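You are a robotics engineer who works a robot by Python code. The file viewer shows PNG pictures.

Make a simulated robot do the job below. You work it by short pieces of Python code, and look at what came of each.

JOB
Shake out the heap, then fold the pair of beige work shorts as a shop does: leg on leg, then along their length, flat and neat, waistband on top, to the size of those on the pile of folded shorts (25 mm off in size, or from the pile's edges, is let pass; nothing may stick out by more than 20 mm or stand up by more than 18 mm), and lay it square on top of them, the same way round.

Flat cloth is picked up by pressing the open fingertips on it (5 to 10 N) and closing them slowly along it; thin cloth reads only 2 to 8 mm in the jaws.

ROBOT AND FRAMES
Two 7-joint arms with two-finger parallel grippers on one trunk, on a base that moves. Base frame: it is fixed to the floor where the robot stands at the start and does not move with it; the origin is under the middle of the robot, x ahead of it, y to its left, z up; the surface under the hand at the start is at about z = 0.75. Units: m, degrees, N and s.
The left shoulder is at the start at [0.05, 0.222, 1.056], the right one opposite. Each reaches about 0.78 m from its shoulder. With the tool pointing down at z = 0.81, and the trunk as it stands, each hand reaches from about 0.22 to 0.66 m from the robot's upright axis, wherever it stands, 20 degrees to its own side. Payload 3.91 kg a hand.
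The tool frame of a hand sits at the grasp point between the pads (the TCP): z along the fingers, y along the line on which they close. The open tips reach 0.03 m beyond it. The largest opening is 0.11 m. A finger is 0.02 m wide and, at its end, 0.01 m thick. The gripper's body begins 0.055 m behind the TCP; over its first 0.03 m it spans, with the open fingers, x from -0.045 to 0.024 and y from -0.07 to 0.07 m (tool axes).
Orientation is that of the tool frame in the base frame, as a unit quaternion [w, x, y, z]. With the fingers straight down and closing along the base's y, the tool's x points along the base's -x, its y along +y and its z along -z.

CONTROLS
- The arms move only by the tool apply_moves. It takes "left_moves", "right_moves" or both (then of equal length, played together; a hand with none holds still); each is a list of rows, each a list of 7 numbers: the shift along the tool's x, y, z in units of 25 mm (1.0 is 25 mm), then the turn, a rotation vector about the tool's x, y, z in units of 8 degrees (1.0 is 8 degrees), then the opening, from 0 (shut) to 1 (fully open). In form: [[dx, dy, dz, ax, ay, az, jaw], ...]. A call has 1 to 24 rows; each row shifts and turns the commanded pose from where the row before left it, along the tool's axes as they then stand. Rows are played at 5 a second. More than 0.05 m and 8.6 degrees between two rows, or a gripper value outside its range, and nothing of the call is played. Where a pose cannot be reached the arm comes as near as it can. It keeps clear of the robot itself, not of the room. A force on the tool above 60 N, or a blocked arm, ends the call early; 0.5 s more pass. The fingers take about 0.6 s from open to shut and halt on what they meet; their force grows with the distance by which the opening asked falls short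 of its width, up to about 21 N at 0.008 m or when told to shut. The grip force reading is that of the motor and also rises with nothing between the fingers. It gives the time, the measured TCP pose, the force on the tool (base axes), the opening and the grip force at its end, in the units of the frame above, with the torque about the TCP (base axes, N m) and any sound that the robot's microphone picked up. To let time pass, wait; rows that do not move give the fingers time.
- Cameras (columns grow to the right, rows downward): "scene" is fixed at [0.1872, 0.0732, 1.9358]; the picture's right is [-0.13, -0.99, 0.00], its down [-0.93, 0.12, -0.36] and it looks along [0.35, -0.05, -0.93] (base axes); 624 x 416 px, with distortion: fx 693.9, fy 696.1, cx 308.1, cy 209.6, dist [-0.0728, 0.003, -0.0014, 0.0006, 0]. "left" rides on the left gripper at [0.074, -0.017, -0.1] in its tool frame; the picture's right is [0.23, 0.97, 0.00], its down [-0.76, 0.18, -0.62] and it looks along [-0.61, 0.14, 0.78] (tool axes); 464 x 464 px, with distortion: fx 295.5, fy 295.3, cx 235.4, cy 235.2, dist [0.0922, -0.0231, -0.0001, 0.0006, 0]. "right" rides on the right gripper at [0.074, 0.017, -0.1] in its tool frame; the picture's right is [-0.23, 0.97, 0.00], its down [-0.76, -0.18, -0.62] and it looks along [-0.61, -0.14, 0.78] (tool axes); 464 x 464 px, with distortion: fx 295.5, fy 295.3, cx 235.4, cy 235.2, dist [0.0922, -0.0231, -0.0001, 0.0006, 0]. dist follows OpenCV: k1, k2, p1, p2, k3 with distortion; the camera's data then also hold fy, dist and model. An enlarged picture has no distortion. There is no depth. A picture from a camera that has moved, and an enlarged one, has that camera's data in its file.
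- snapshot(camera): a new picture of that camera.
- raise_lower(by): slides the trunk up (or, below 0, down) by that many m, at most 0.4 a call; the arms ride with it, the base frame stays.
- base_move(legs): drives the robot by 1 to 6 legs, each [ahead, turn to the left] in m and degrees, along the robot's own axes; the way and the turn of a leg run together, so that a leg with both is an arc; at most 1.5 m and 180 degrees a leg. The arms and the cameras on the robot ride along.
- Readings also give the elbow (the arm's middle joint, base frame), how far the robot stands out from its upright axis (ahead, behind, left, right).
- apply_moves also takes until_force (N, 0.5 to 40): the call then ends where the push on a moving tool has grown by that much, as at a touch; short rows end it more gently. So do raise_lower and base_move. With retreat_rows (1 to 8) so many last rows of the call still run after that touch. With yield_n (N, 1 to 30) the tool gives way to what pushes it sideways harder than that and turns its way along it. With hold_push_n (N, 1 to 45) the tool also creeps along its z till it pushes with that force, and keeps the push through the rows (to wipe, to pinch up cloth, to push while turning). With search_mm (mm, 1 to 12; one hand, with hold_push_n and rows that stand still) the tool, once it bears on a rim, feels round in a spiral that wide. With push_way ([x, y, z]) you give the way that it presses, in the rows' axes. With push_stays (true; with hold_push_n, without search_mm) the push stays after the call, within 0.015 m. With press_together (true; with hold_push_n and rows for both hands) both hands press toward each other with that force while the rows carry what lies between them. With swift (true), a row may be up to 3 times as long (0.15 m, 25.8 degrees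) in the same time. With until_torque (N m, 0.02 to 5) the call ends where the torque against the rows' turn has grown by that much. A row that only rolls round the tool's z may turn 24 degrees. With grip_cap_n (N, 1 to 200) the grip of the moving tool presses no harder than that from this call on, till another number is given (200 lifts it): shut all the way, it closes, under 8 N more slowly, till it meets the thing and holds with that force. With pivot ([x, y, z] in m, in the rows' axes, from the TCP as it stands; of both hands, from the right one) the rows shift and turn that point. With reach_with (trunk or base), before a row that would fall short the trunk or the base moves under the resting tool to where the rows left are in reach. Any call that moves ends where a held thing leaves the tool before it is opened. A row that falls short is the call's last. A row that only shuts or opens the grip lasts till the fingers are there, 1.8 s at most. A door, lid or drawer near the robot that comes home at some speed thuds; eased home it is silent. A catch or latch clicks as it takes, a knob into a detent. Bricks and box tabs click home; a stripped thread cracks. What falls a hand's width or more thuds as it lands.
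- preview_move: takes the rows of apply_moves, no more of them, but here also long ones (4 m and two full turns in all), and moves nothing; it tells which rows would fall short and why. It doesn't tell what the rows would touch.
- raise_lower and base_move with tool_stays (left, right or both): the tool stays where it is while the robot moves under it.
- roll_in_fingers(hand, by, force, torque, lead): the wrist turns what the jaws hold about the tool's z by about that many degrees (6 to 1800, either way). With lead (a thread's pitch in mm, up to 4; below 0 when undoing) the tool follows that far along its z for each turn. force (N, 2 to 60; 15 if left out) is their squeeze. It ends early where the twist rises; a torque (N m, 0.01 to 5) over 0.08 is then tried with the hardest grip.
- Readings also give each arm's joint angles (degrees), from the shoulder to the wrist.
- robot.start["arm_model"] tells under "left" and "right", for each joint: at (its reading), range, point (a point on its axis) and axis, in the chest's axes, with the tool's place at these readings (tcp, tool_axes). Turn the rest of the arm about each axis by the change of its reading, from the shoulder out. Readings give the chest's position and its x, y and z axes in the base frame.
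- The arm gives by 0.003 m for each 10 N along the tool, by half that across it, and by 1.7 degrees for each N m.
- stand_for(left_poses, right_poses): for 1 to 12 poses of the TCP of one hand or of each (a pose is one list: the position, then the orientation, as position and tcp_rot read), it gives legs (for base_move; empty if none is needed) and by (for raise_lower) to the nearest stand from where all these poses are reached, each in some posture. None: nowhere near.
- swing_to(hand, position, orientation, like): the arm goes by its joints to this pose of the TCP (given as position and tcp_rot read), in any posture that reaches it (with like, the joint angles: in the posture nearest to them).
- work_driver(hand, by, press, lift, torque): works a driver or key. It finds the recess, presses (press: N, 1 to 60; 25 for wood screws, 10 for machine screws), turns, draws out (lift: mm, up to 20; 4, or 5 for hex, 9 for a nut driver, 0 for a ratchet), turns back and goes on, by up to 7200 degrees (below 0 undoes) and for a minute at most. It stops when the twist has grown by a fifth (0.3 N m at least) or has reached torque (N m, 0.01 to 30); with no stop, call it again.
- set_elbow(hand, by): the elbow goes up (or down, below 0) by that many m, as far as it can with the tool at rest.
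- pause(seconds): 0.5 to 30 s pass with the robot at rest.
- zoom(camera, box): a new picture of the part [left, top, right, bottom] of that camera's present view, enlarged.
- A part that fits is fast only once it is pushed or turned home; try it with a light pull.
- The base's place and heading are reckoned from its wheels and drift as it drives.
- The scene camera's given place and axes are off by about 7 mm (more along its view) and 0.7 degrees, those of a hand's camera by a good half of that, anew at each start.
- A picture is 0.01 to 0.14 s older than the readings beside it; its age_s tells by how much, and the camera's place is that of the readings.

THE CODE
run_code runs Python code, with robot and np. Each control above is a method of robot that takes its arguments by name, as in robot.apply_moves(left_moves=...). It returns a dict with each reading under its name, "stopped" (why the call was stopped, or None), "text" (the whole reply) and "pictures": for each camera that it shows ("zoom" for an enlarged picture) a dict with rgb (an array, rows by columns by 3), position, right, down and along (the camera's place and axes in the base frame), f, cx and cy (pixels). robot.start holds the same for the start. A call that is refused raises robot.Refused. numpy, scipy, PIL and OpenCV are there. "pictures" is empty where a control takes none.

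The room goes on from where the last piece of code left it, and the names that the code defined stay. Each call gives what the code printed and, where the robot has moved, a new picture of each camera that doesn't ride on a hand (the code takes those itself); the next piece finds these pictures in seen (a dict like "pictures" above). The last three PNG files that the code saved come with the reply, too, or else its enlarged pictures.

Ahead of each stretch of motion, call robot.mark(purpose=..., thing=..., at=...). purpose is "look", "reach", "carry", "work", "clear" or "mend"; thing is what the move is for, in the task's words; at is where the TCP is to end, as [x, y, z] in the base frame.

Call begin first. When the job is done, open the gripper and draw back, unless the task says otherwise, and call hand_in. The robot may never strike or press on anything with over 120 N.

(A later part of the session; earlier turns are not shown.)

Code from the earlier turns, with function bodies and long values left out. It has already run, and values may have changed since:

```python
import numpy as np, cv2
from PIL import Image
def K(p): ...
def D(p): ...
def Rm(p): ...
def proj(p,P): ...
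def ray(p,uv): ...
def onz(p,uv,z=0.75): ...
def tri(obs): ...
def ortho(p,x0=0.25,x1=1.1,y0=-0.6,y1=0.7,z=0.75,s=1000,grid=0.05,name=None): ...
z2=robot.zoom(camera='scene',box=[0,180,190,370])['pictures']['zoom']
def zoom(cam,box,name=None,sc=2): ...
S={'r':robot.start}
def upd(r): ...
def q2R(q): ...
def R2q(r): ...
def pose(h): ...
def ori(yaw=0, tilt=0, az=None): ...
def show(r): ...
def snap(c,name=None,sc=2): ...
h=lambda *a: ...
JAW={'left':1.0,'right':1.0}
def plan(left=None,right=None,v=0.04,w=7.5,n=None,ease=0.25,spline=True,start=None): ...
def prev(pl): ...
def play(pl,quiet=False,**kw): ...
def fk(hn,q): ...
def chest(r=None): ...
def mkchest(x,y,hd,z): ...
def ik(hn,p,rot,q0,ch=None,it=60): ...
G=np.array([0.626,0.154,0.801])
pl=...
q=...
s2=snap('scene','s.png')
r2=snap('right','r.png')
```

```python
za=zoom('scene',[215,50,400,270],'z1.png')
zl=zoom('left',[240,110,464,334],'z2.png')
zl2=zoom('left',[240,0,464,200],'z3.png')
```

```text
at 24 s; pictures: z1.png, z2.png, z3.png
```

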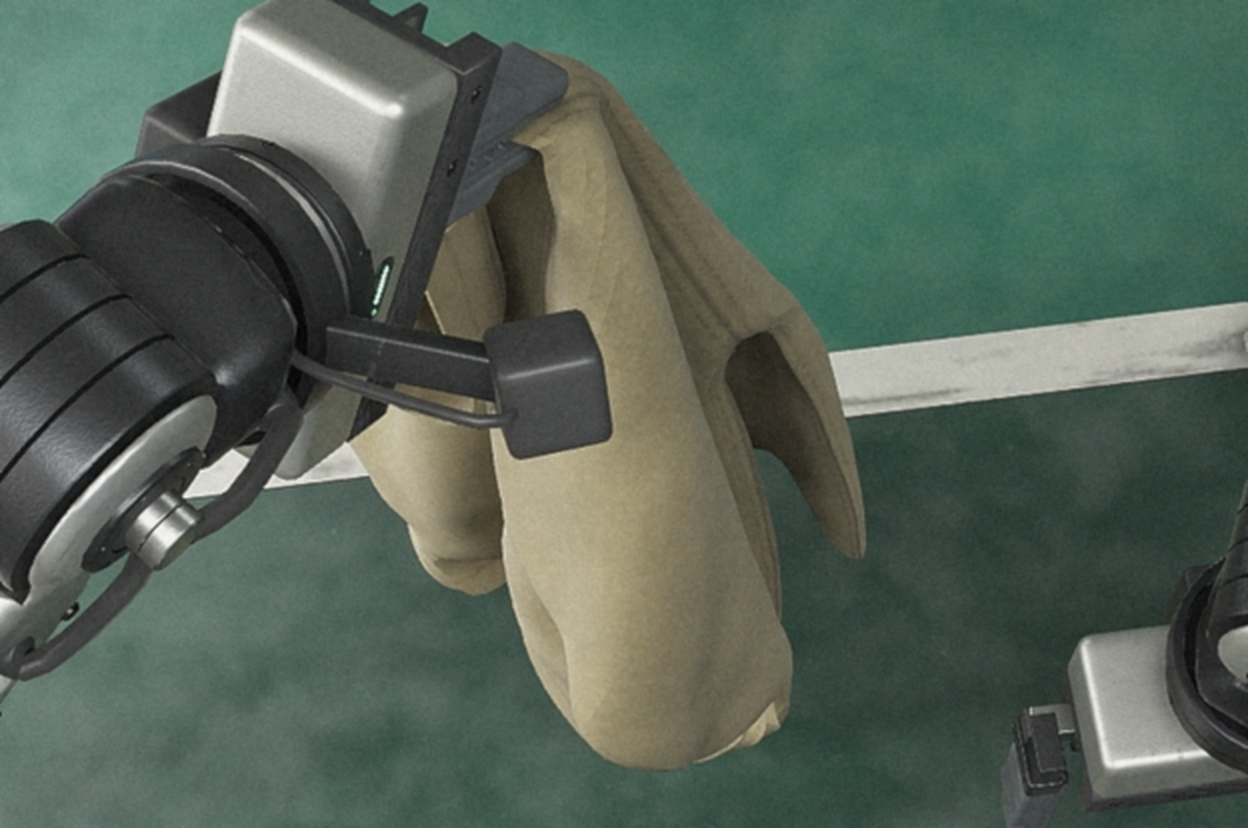

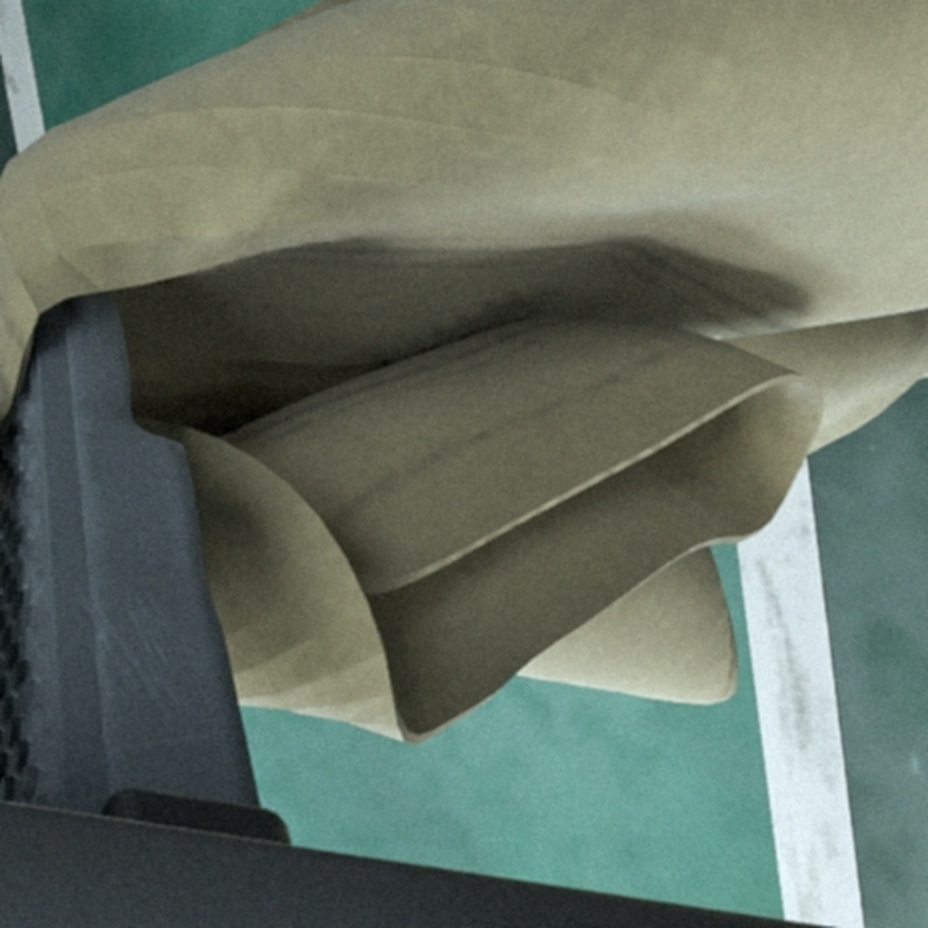

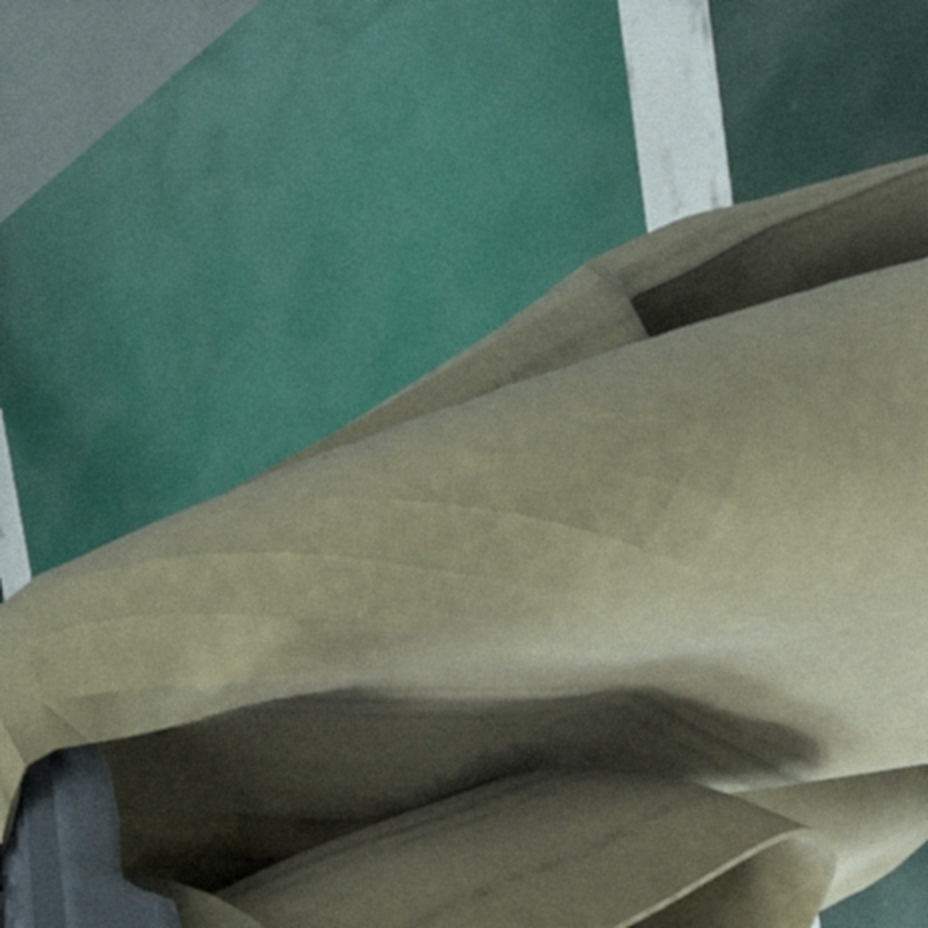

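```python
zl3=zoom('left',[375,170,455,250],'z1.png')
zs3=zoom('scene',[230,85,320,175],'z2.png')
print(zl3['position'],zl3['along'])
```

```text
[0.4538 0.0494 1.4   ] [ 0.8183  0.1029 -0.5655]
at 24 s; pictures: z1.png, z2.png
```

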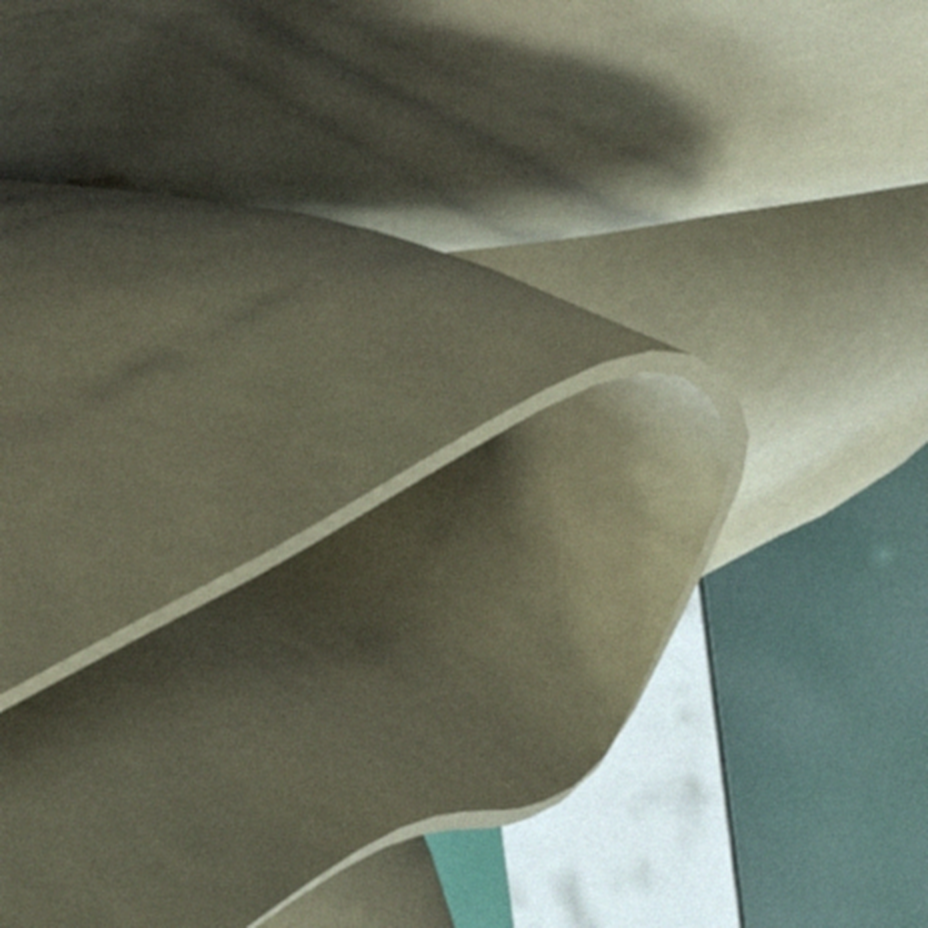

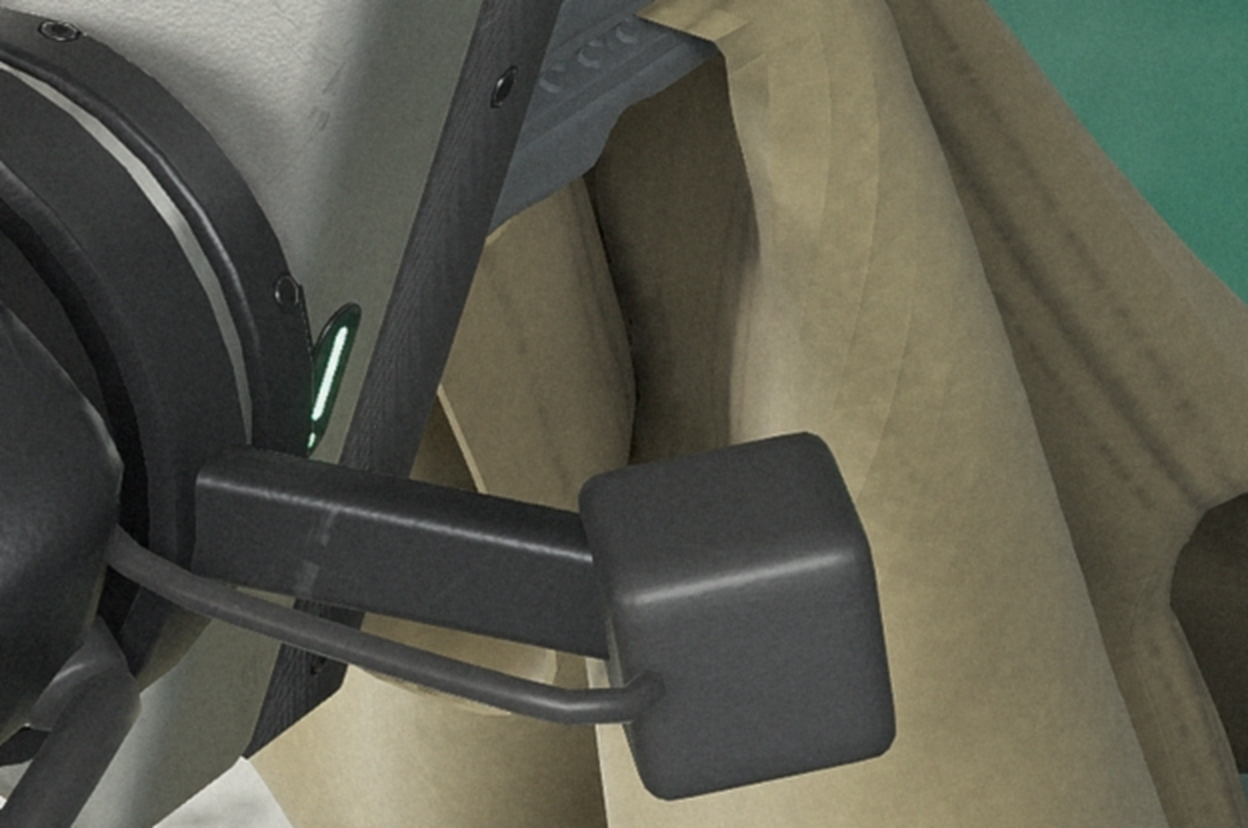

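```python
print('loop end',tri([(zs3,h(555,680)),(zl3,h(742,420))]))
print('crotch',tri([(za,h(745,337)),(zl2,h(640,315))]))
print('ridge',tri([(za,h(795,297)),(zl2,h(588,266))]))
print('inner hem far',tri([(za,h(860,556)),(r2,h(731,516))]))
print('near hem',tri([(s2,h(700,495)),(r2,h(862,282))]))
# epipolar lines of the loop points in the scene zoom
im=cv2.resize(zs3['rgb'],None,fx=2,fy=2)
for uv,col in [((410,740),(255,0,0)),((740,540),(0,255,0)),((815,400),(0,0,255)),((380,595),(255,255,0)),((600,465),(255,0,255))]:
    d=ray(zl,h(*uv))[0]
    for t in np.arange(0.12,0.4,0.02):
        P=zl['position']+t*d; u=(proj(zs3,P)[0]+0.25)*2
        cv2.circle(im,tuple(int(x) for x in u),3,col,-1); cv2.putText(im,f'{P[2]:.2f}',(int(u[0])+4,int(u[1])),0,0.4,col,1)
Image.fromarray(im).save('z1.png')
```

```text
loop end (array([0.53053585, 0.07368811, 1.20544698]), [array([3.8, 4.5]), array([-13.5,   9.8])])
crotch (array([ 0.56457196, -0.01668433,  1.16579087]), [array([0., 1.]), array([-2.1,  0.5])])
ridge (array([ 0.59214133, -0.04005051,  1.13077875]), [array([0.4, 4.2]), array([-7.9,  2.6])])
inner hem far (array([ 0.568652  , -0.07446033,  0.94576711]), [array([ 0.3, -0.3]), array([ 0.2, -0.2])])
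near hem (array([ 0.48686891, -0.02862651,  0.92825679]), [array([-1.4,  8. ]), array([-5.6, 16.7])])
at 24 s; pictures: z1.png
```

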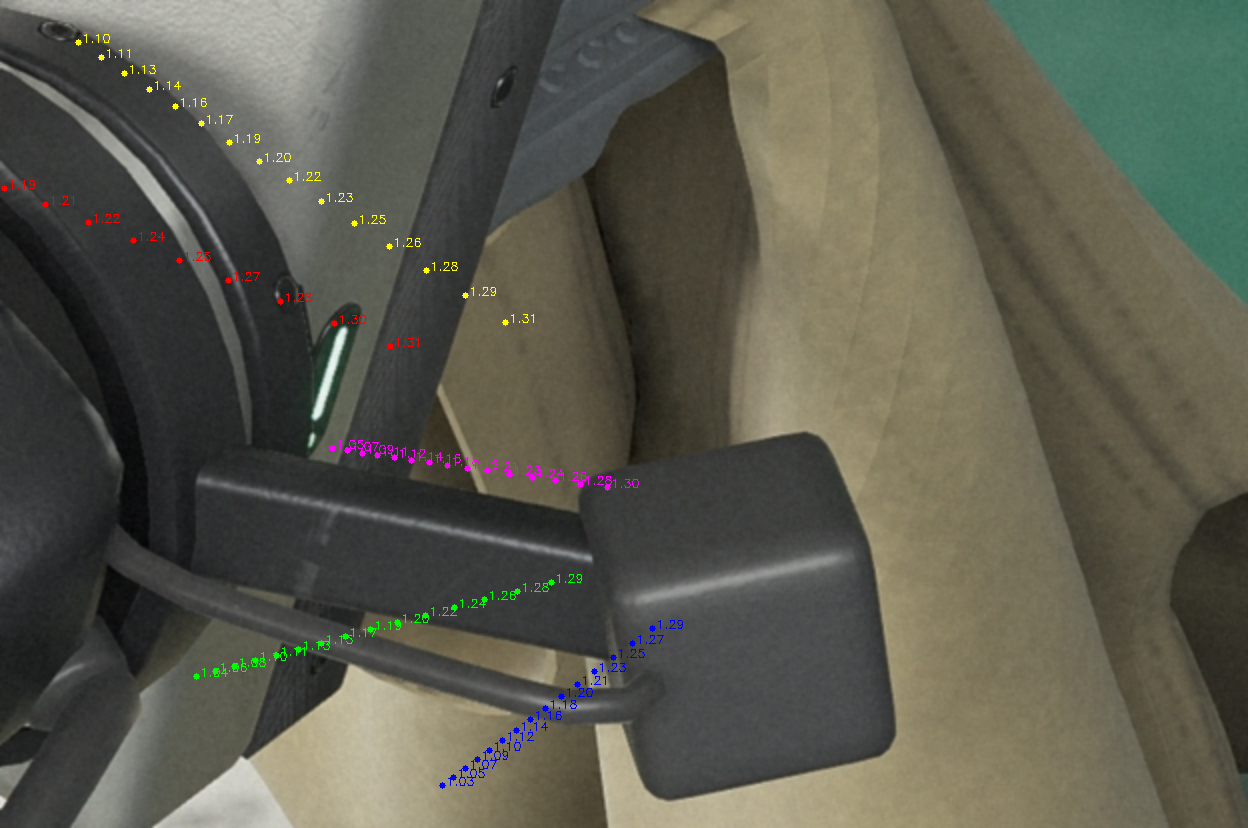

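```python
def wrow(hn,dw,jaw=None,rot=None):
    rot=rot or pose(hn)[1]
    d=rot.inv().apply(dw)/0.025
    return [float(d[0]),float(d[1]),float(d[2]),0,0,0,JAW[hn] if jaw is None else jaw]
seq=[-0.06,-0.06,0,0.14,0,-0.14,0,0.14,0,-0.14,0,0.08,0.04,0]
rows=[wrow('left',[0,0,dz]) for dz in seq]
print(robot.preview_move(left_moves=rows)['text'])
robot.mark(purpose='work',thing='shake out the shorts',at=[0.557,0.059,1.33])
r=play({'left_moves':rows},swift=True)
r=upd(robot.pause(seconds=1.0))
l3=snap('left','l.png'); za=zoom('scene',[215,50,400,270],'z1.png')
```

```text
every row is in reach
t 27.6 stopped None base [0.0603, -0.0017, 0.1] chest z 1.0563
  left [0.5572 0.0593 1.3297] z [ 0.62 -0.53 -0.58] y [-0.44  0.37 -0.82] F [2.3, -0.9, -4.0] w 0.0051 gf 21.0 q [128.8, 24.8, -70.5, 68.2, -79.4, 80.4, -74.9] el [0.324, 0.33, 1.236]
  right [ 0.4289 -0.1655  1.0528] z [-0. -0. -1.] y [ 0.  1. -0.] F [-0.1, 0.4, 0.2] w 0.1099 gf 0.0 q [128.0, 43.9, -99.4, 108.9, -58.8, 97.9, -115.1] el [0.292, -0.415, 1.194]
["left joints allow a turn about the tool's z of: [90.0, -250.0]"]
at 30 s; pictures: scene, l.png, z1.png
```

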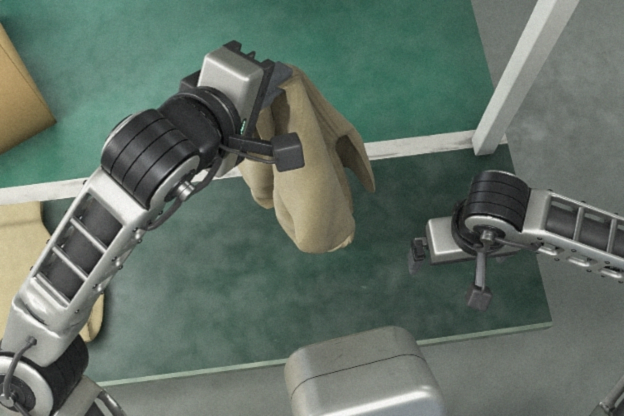

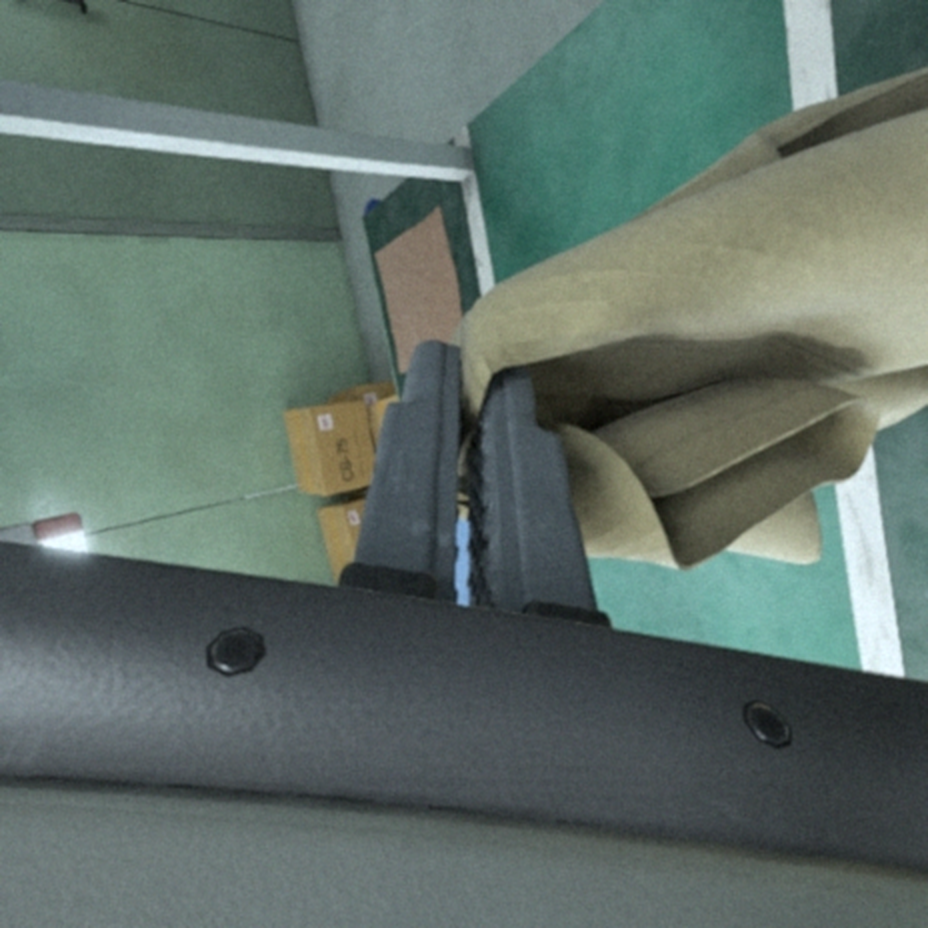

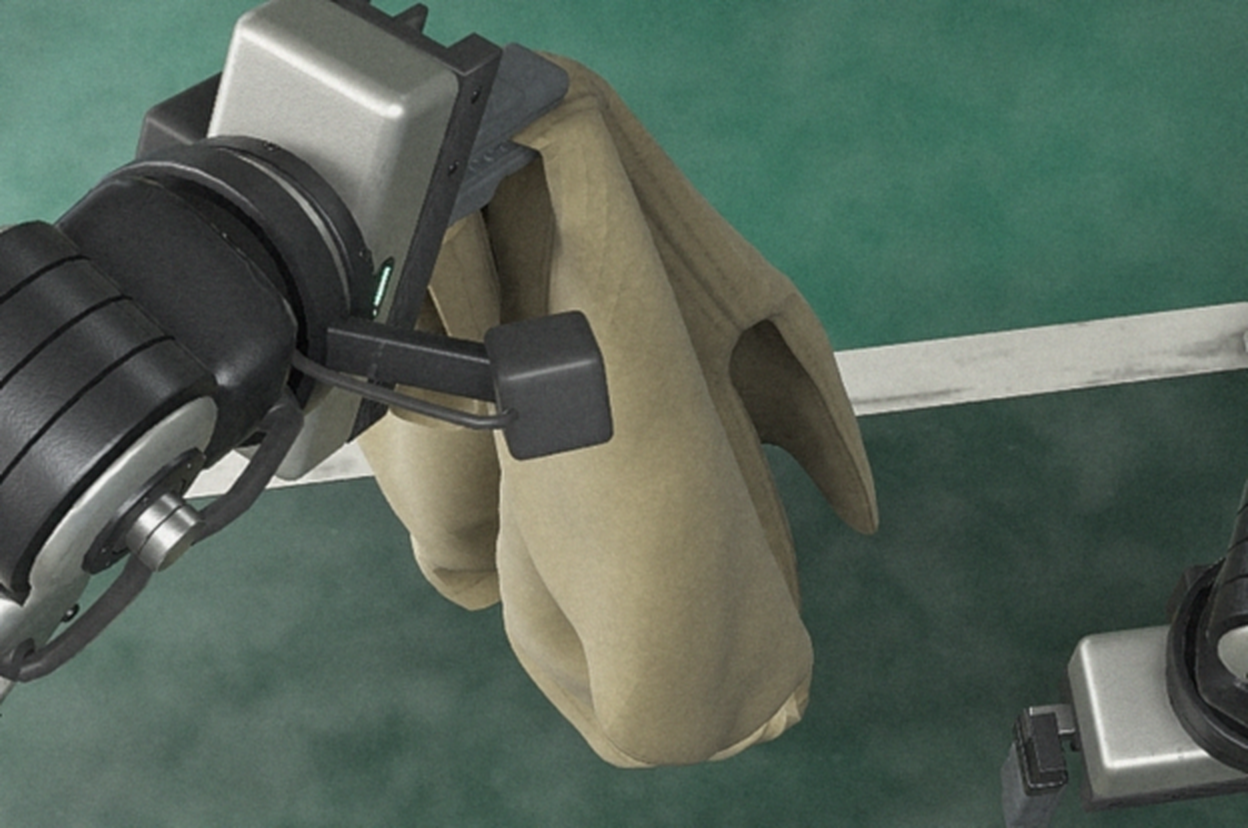

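```python
def trace(pl=None,step=3,ch=None,q0=None):
    for hn,(Pp,Rs) in S['poses'].items():
        q=S['r'][hn+'_joint angles'] if q0 is None else q0[hn]
        for i,(p,rot) in enumerate(zip(Pp,Rs)):
            q,e,a,el=ik(hn,p,rot,q,it=22,ch=ch)
            if i%step==0 or i==len(Pp)-1 or e>0.002: print(hn,i,np.round(p,2),np.round(q),round(e,3),round(a,1),np.round(el,2))
pl=plan(left=[((0.57,0.065,1.30),ori(85,45,-50),0),((0.58,0.07,1.26),ori(120,40,-60),0)],
        right=[((0.46,-0.16,1.12),ori(-60,25,55),0.8),((0.495,-0.09,1.19),ori(-117,55,63),0.55)])
prev(pl); trace()
```

```text
21 rows: every row is in reach
left 0 [0.56 0.06 1.33] [129.  25. -71.  68. -79.  80. -75.] 0.0 0.0 [0.32 0.33 1.24]
left 3 [0.56 0.06 1.32] [130.  24. -74.  66. -76.  81. -70.] 0.0 0.0 [0.32 0.33 1.24]
left 6 [0.56 0.06 1.32] [131.  23. -76.  62. -72.  82. -61.] 0.0 0.0 [0.32 0.32 1.24]
left 9 [0.57 0.06 1.31] [131.  22. -80.  59. -66.  84. -52.] 0.0 0.0 [0.32 0.32 1.25]
left 12 [0.57 0.07 1.29] [132.  22. -83.  56. -61.  85. -42.] 0.0 0.0 [0.32 0.31 1.25]
left 15 [0.58 0.07 1.28] [132.  22. -87.  55. -58.  85. -32.] 0.0 0.0 [0.32 0.31 1.25]
left 18 [0.58 0.07 1.27] [131.  22. -89.  55. -54.  85. -22.] 0.0 0.0 [0.33 0.31 1.24]
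left 21 [0.58 0.07 1.26] [131.  22. -90.  55. -52.  85. -17.] 0.0 0.0 [0.33 0.31 1.24]
right 0 [ 0.43 -0.17  1.05] [ 134.   43. -106.  109.  -56.   94. -117.] 0.0 0.0 [ 0.28 -0.41  1.21]
right 3 [ 0.43 -0.17  1.07] [ 136.   45. -108.  107.  -54.   92. -109.] 0.0 0.0 [ 0.27 -0.42  1.21]
right 6 [ 0.44 -0.16  1.09] [ 135.   48. -104.  106.  -53.   89.  -93.] 0.0 0.0 [ 0.27 -0.43  1.2 ]
right 9 [ 0.45 -0.16  1.11] [133.  51. -99. 106. -56.  86. -73.] 0.0 0.0 [ 0.26 -0.44  1.19]
right 12 [ 0.47 -0.16  1.13] [131.  53. -94. 104. -55.  82. -54.] 0.0 0.0 [ 0.26 -0.45  1.18]
right 15 [ 0.48 -0.14  1.16] [127.  53. -89. 101. -53.  75. -36.] 0.0 0.0 [ 0.27 -0.45  1.17]
right 18 [ 0.49 -0.11  1.18] [124.  52. -86. 102. -54.  66. -17.] 0.0 0.0 [ 0.27 -0.45  1.17]
right 21 [ 0.5  -0.09  1.19] [123.  51. -83. 103. -57.  60.  -3.] 0.0 0.0 [ 0.28 -0.44  1.17]
at 35 s; pictures: scene
```

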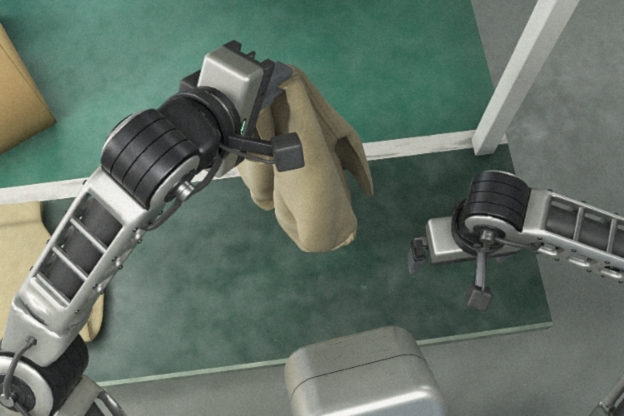

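```python
robot.mark(purpose='reach',thing='waist corner of the hanging shorts',at=[0.495,-0.09,1.19])
r=play(pl)
r=upd(robot.pause(seconds=0.8))
l3=snap('left','l.png'); r3=snap('right','r.png'); za=zoom('scene',[215,50,400,270],'z1.png')
```

```text
t 39.8 stopped None base [0.0603, -0.0017, 0.1] chest z 1.0563
  left [0.5803 0.07   1.2594] z [ 0.32 -0.56 -0.76] y [-0.87 -0.5   0.  ] F [3.0, 0.2, -3.0] w 0.0049 gf 21.2 q [124.3, 21.3, -76.2, 54.7, -64.0, 90.0, -13.3] el [0.343, 0.312, 1.22]
  right [ 0.4947 -0.09    1.19  ] z [ 0.37  0.73 -0.57] y [ 0.89 -0.45 -0.  ] F [0.4, 0.2, 0.1] w 0.0599 gf 0.0 q [137.6, 50.6, -102.7, 102.9, -45.9, 52.6, -10.6] el [0.252, -0.44, 1.204]
["left joints allow a turn about the tool's z of: [160.0, -190.0]", "right joints allow a turn about the tool's z of: [210.0, -170.0]"]
at 41 s; pictures: scene, l.png, r.png, z1.png
```

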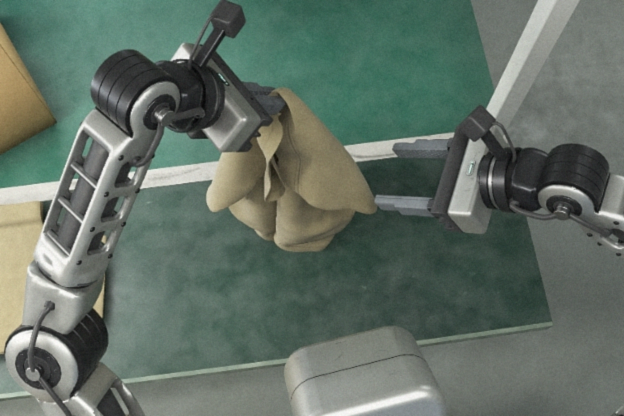

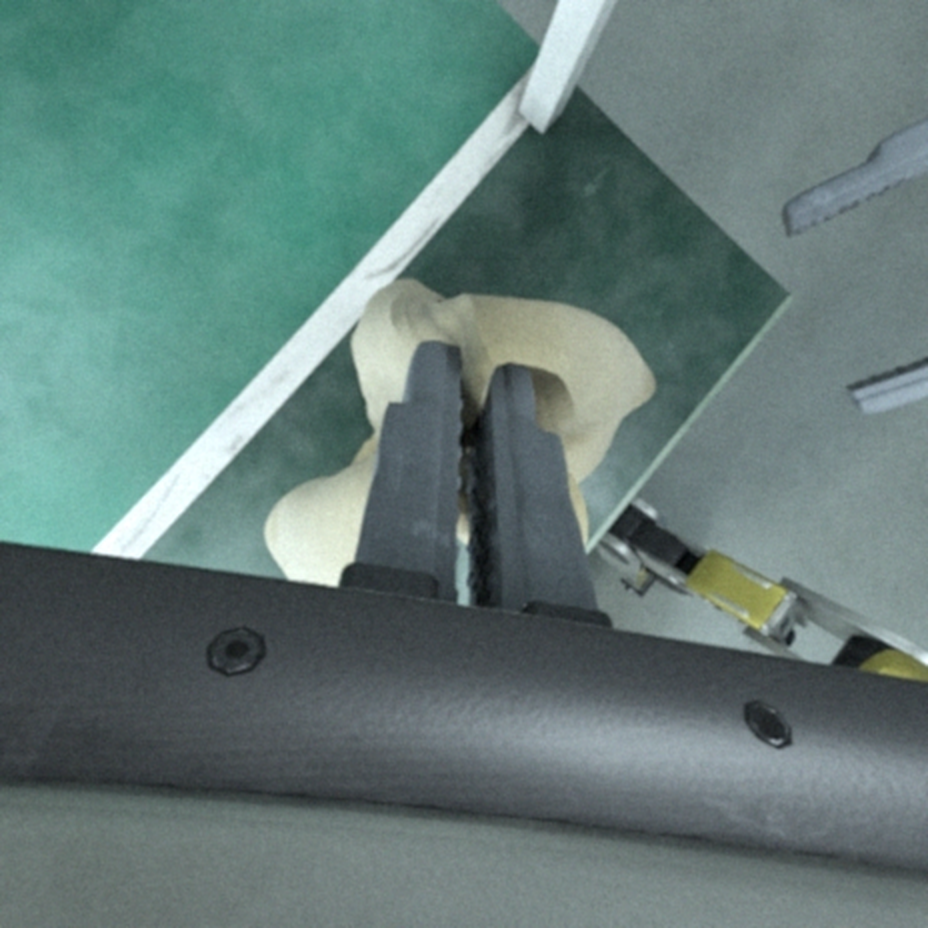

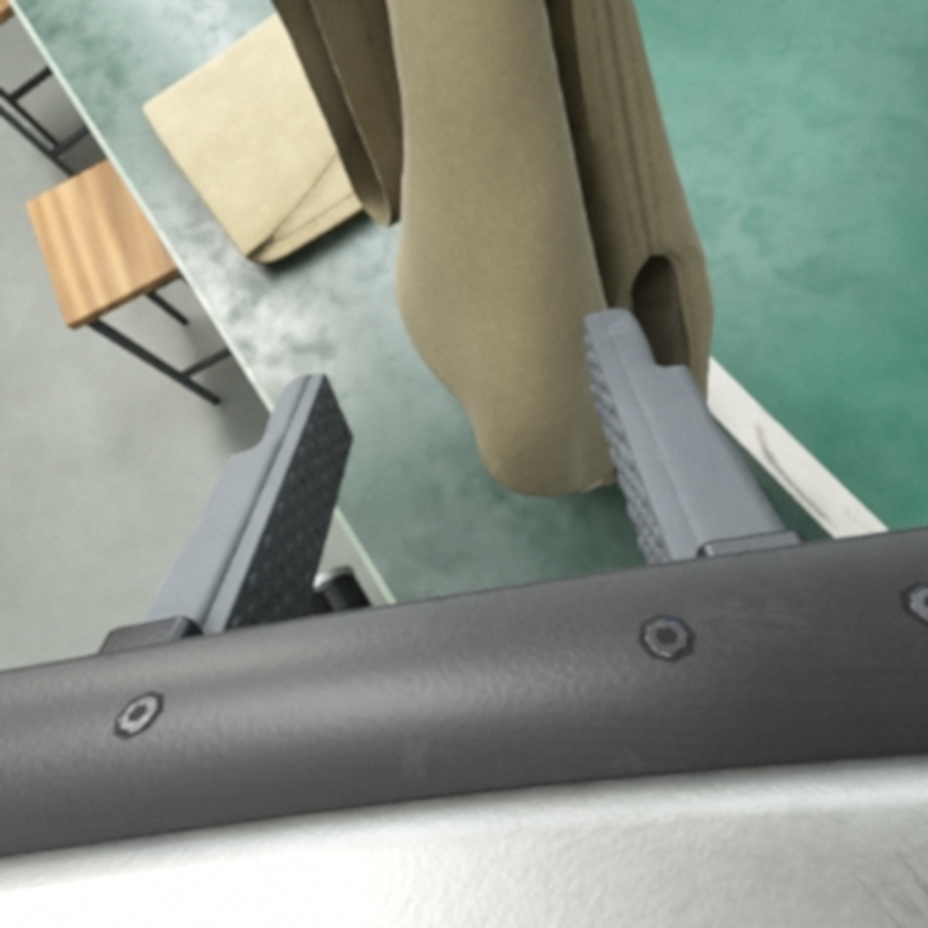

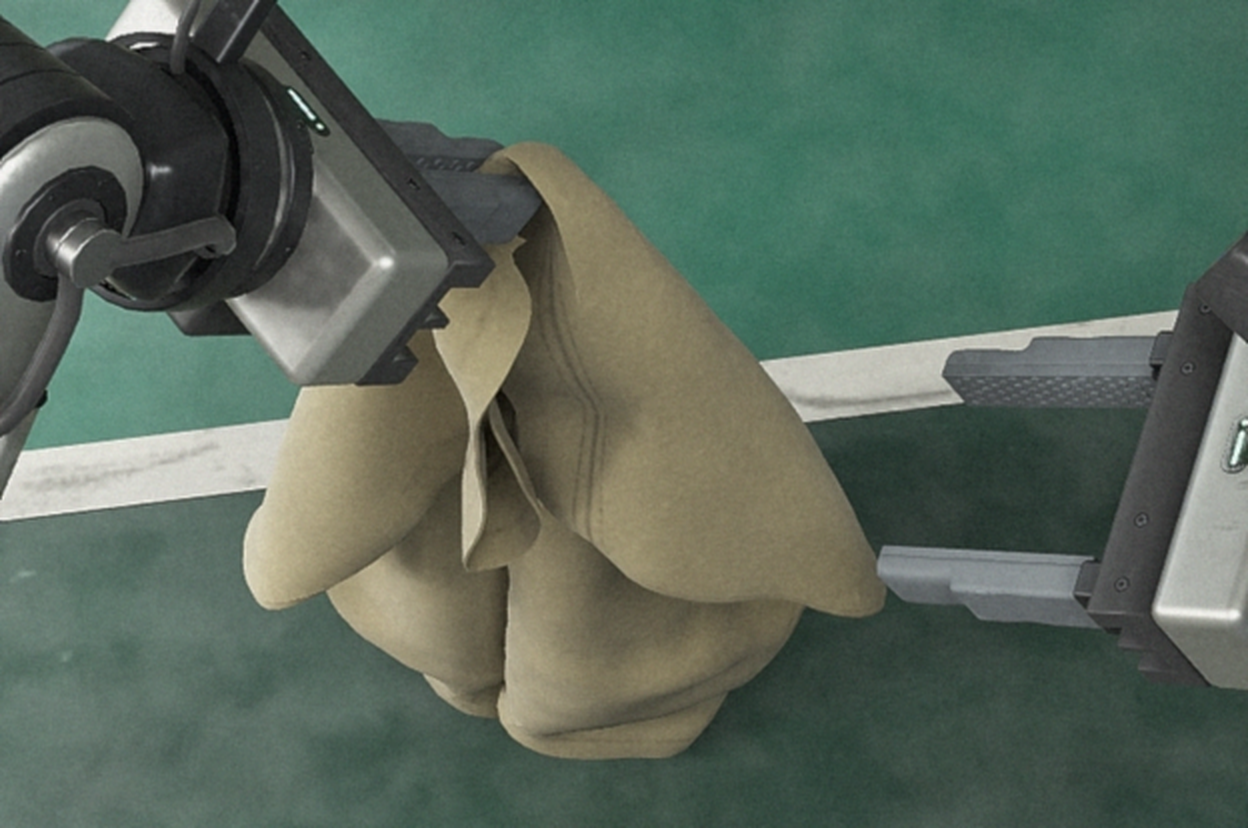

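```python
zs=zoom('scene',[240,110,330,214],'z1.png')
zr=zoom('right',[130,0,250,125],'z2.png')
zp=zoom('right',[60,0,200,140],'z3.png')
```

```text
at 41 s; pictures: z1.png, z2.png, z3.png
```

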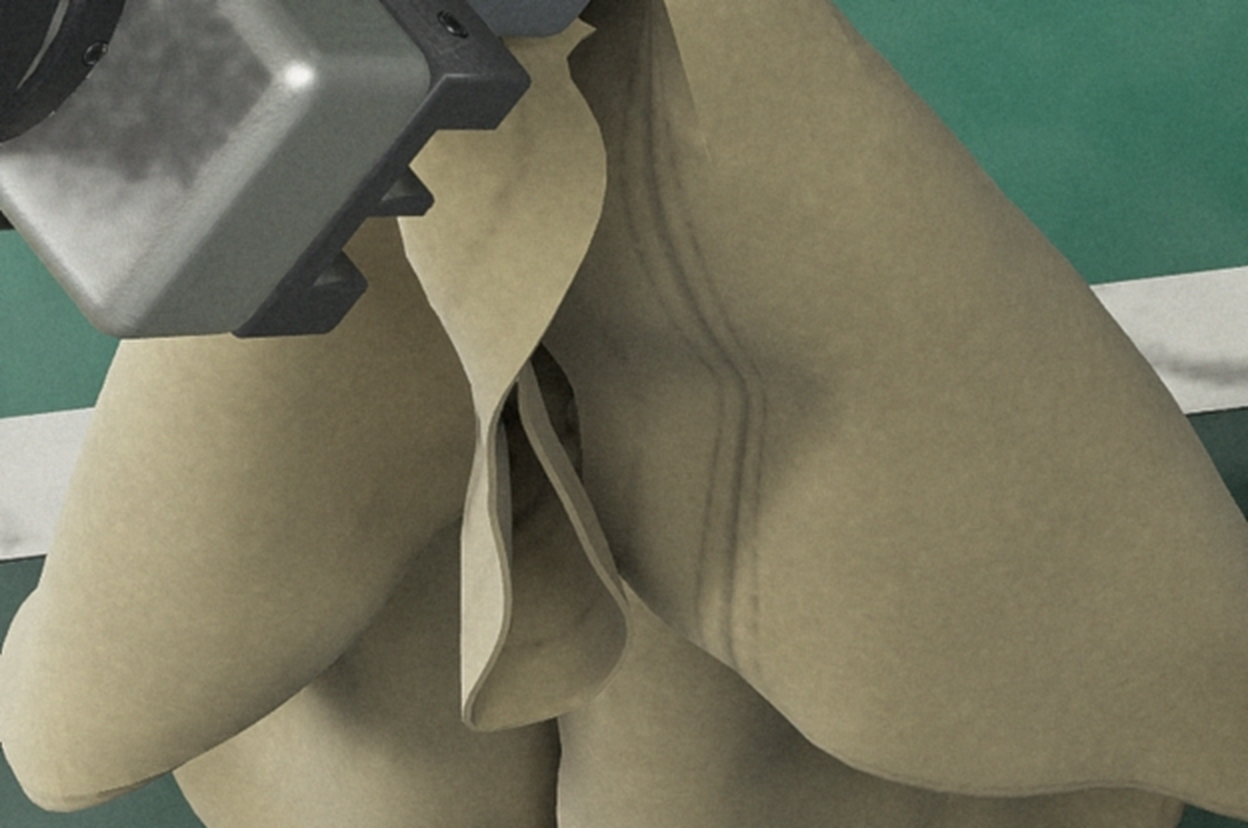

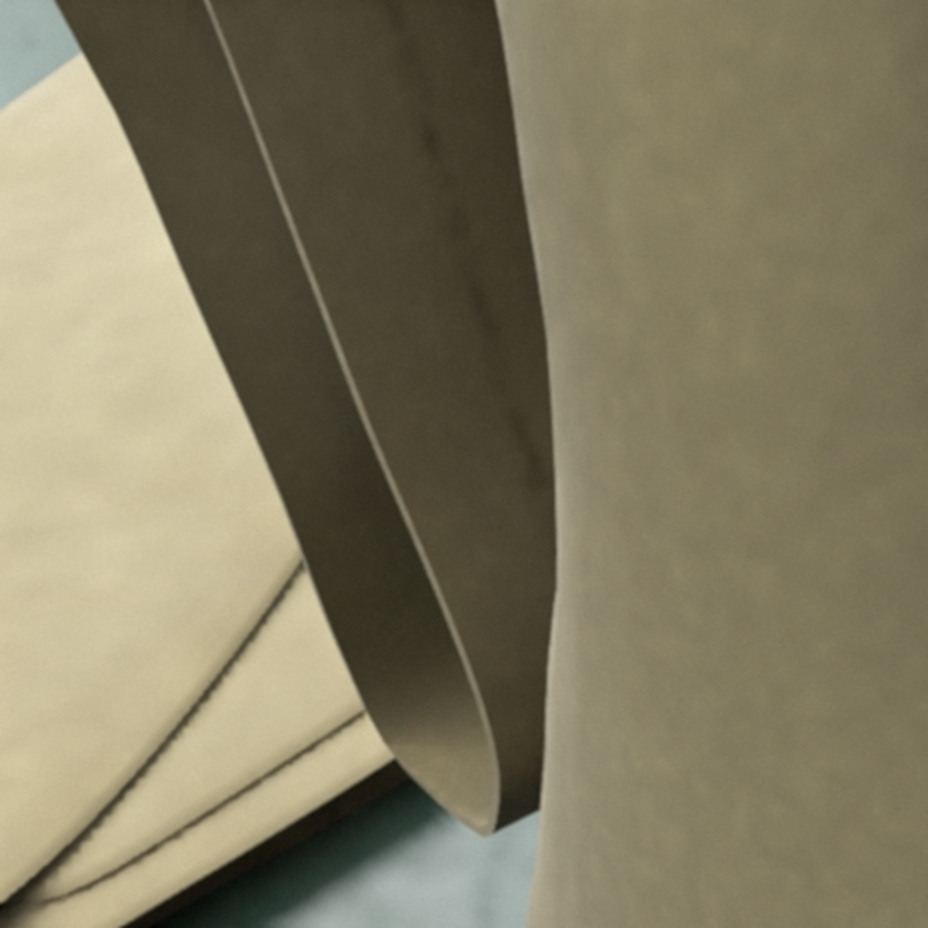

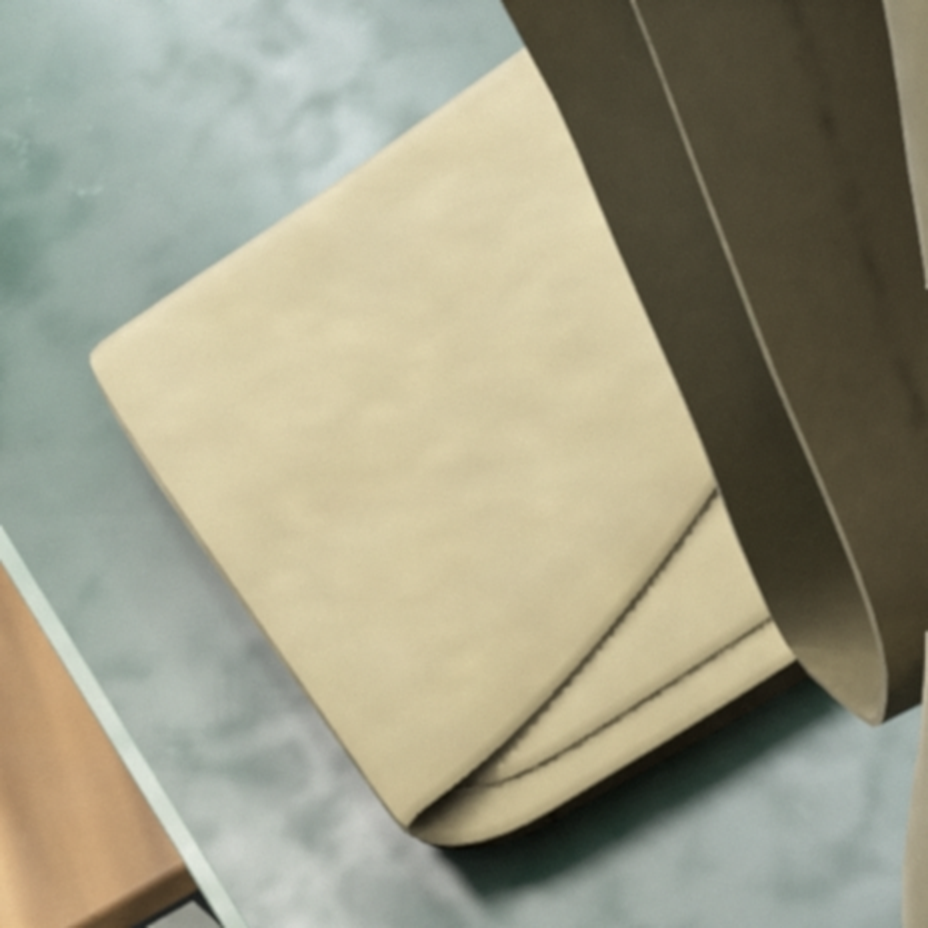

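```python
def epi(pa,pts,pb,ts,name,sc=2):
    im=cv2.resize(pb['rgb'],None,fx=sc,fy=sc,interpolation=cv2.INTER_CUBIC)
    cols=[(255,0,0),(0,255,0),(0,128,255),(255,255,0),(255,0,255),(0,255,255),(255,255,255)]
    for k,uv in enumerate(pts):
        d=ray(pa,h(*uv))[0]
        for t in ts:
            P=pa['position']+t*d; u=(proj(pb,P)[0]+0.25)*sc
            if abs(u[0])<3000 and abs(u[1])<3000:
                cv2.circle(im,tuple(int(x) for x in u),2,cols[k%7],-1); cv2.putText(im,f'{P[2]:.2f}',(int(u[0])+4,int(u[1])),0,0.4,cols[k%7],1)
    Image.fromarray(im).save(name)
epi(zs,[(470,725),(545,722),(610,680),(628,605),(530,400),(508,600),(492,430)],zr,np.arange(0.78,1.0,0.015),'z1.png')
print('pile near-right top',tri([(z2,h(447,693)),(zp,h(410,825))]))
for z in (0.77,0.78,0.79):
    print(z,np.round(onz(zp,[h(90,358),h(410,825),h(525,48),h(795,660),h(772,618),h(715,490)],z),3))
    print(np.round(onz(z2,[h(447,693),h(230,92),h(470,213),h(520,240),h(0,752),h(243,180)],z),3))
```

```text
pile near-right top (array([0.43656269, 0.4070219 , 0.78313213]), [array([2.3, 4.1]), array([ 2. , -5.2])])
0.77 [[0.43  0.696 0.77 ]
 [0.432 0.418 0.77 ]
 [0.636 0.696 0.77 ]
 [0.57  0.379 0.77 ]
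 [0.572 0.399 0.77 ]
 [0.585 0.46  0.77 ]]
[[0.443 0.413 0.77 ]
 [0.709 0.498 0.77 ]
 [0.642 0.399 0.77 ]
 [0.627 0.379 0.77 ]
 [0.443 0.585 0.77 ]
 [0.669 0.492 0.77 ]]
0.78 [[0.431 0.681 0.78 ]
 [0.433 0.408 0.78 ]
 [0.633 0.68  0.78 ]
 [0.568 0.37  0.78 ]
 [0.571 0.389 0.78 ]
 [0.583 0.449 0.78 ]]
[[0.441 0.41  0.78 ]
 [0.705 0.494 0.78 ]
 [0.638 0.396 0.78 ]
 [0.623 0.376 0.78 ]
 [0.441 0.581 0.78 ]
 [0.665 0.489 0.78 ]]
0.79 [[0.432 0.666 0.79 ]
 [0.434 0.397 0.79 ]
 [0.63  0.665 0.79 ]
 [0.567 0.36  0.79 ]
 [0.569 0.379 0.79 ]
 [0.581 0.438 0.79 ]]
[[0.438 0.407 0.79 ]
 [0.7   0.491 0.79 ]
 [0.634 0.393 0.79 ]
 [0.619 0.373 0.79 ]
 [0.439 0.576 0.79 ]
 [0.661 0.485 0.79 ]]
at 41 s; pictures: z1.png
```

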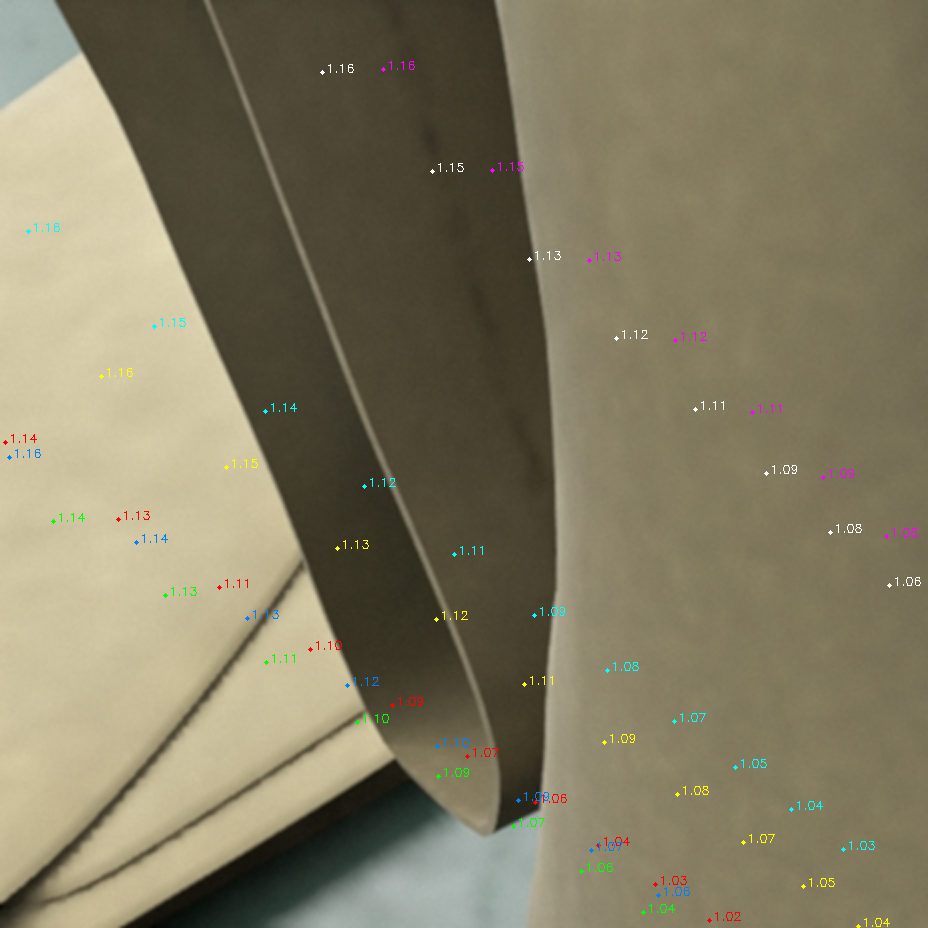

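```python
for uv,z in [((470,725),1.092),((545,722),1.076),((610,680),1.09),((628,605),1.12),((508,600),1.14),((492,430),1.185),((530,400),1.17),((600,180),1.22)]:
    print(uv,np.round(onz(zs,h(*uv),z)[0],3))
# check of the scene camera against the two hands' finger tips
for hn in('left','right'):
    p,rot=pose(hn); w=S['r'][hn+'_grip_width']
    pts=[p+rot.apply([sx*0.01,sy*w/2,0.03]) for sy in(-1,1) for sx in(-1,1)]
    print(hn,np.round((proj(za,pts)+0.25)*2))
print('right bulge',tri([(za,h(882,600)),(l3,h(655,385))]))
print('crotch',onz(r3,h(660,258),1.10))
```

```text
(470, 725) [0.526 0.084 1.092]
(545, 722) [0.531 0.072 1.076]
(610, 680) [0.531 0.06  1.09 ]
(628, 605) [0.531 0.056 1.12 ]
(508, 600) [0.526 0.075 1.14 ]
(492, 430) [0.535 0.074 1.185]
(530, 400) [0.546 0.068 1.17 ]
(600, 180) [0.556 0.054 1.22 ]
left [[492. 206.]
 [530. 158.]
 [501. 218.]
 [540. 169.]]
right [[920. 571.]
 [890. 541.]
 [974. 410.]
 [946. 377.]]
right bulge (array([ 0.50616666, -0.06009478,  1.05733422]), [array([-3.2,  2.2]), array([ 0.9, -2.3])])
crotch [[ 0.59820736 -0.03750484  1.1       ]]
at 41 s; pictures: none, as the robot has not moved
```

```python
Rg=ori(-165,90,15); Gc=np.array([0.530,0.067,1.099]); ax=Rg.apply([0,0,1])
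pl=plan(right=[((0.47,-0.02,1.15),ori(-141,72,39),0.52),(Gc-0.06*ax,Rg,0.5)])
prev(pl); trace()
pl2=plan(right=[((0.47,-0.02,1.15),ori(-141,72,39),0.52),(Gc-0.06*ax,Rg,0.5),(Gc,Rg,0.5)])
prev(pl2)
```

```text
10 rows: every row is in reach
right 0 [ 0.49 -0.09  1.19] [134.  51. -99. 103. -49.  54.  -9.] 0.0 0.0 [ 0.26 -0.44  1.2 ]
right 3 [ 0.48 -0.05  1.17] [134.  52. -97. 121. -82.  41.  31.] 0.0 0.0 [ 0.26 -0.44  1.19]
right 6 [ 0.47 -0.    1.14] [ 125.   38.  -93.  133. -134.   60.   87.] 0.0 0.0 [ 0.31 -0.39  1.2 ]
right 9 [0.47 0.04 1.11] [ 143.    7. -116.  131. -147.   80.  130.] 0.0 0.0 [ 0.3  -0.24  1.29]
right 10 [0.47 0.05 1.1 ] [ 144.    2. -117.  129. -145.   83.  135.] 0.0 0.0 [ 0.29 -0.21  1.29]
12 rows: every row is in reach
at 41 s; pictures: scene
```

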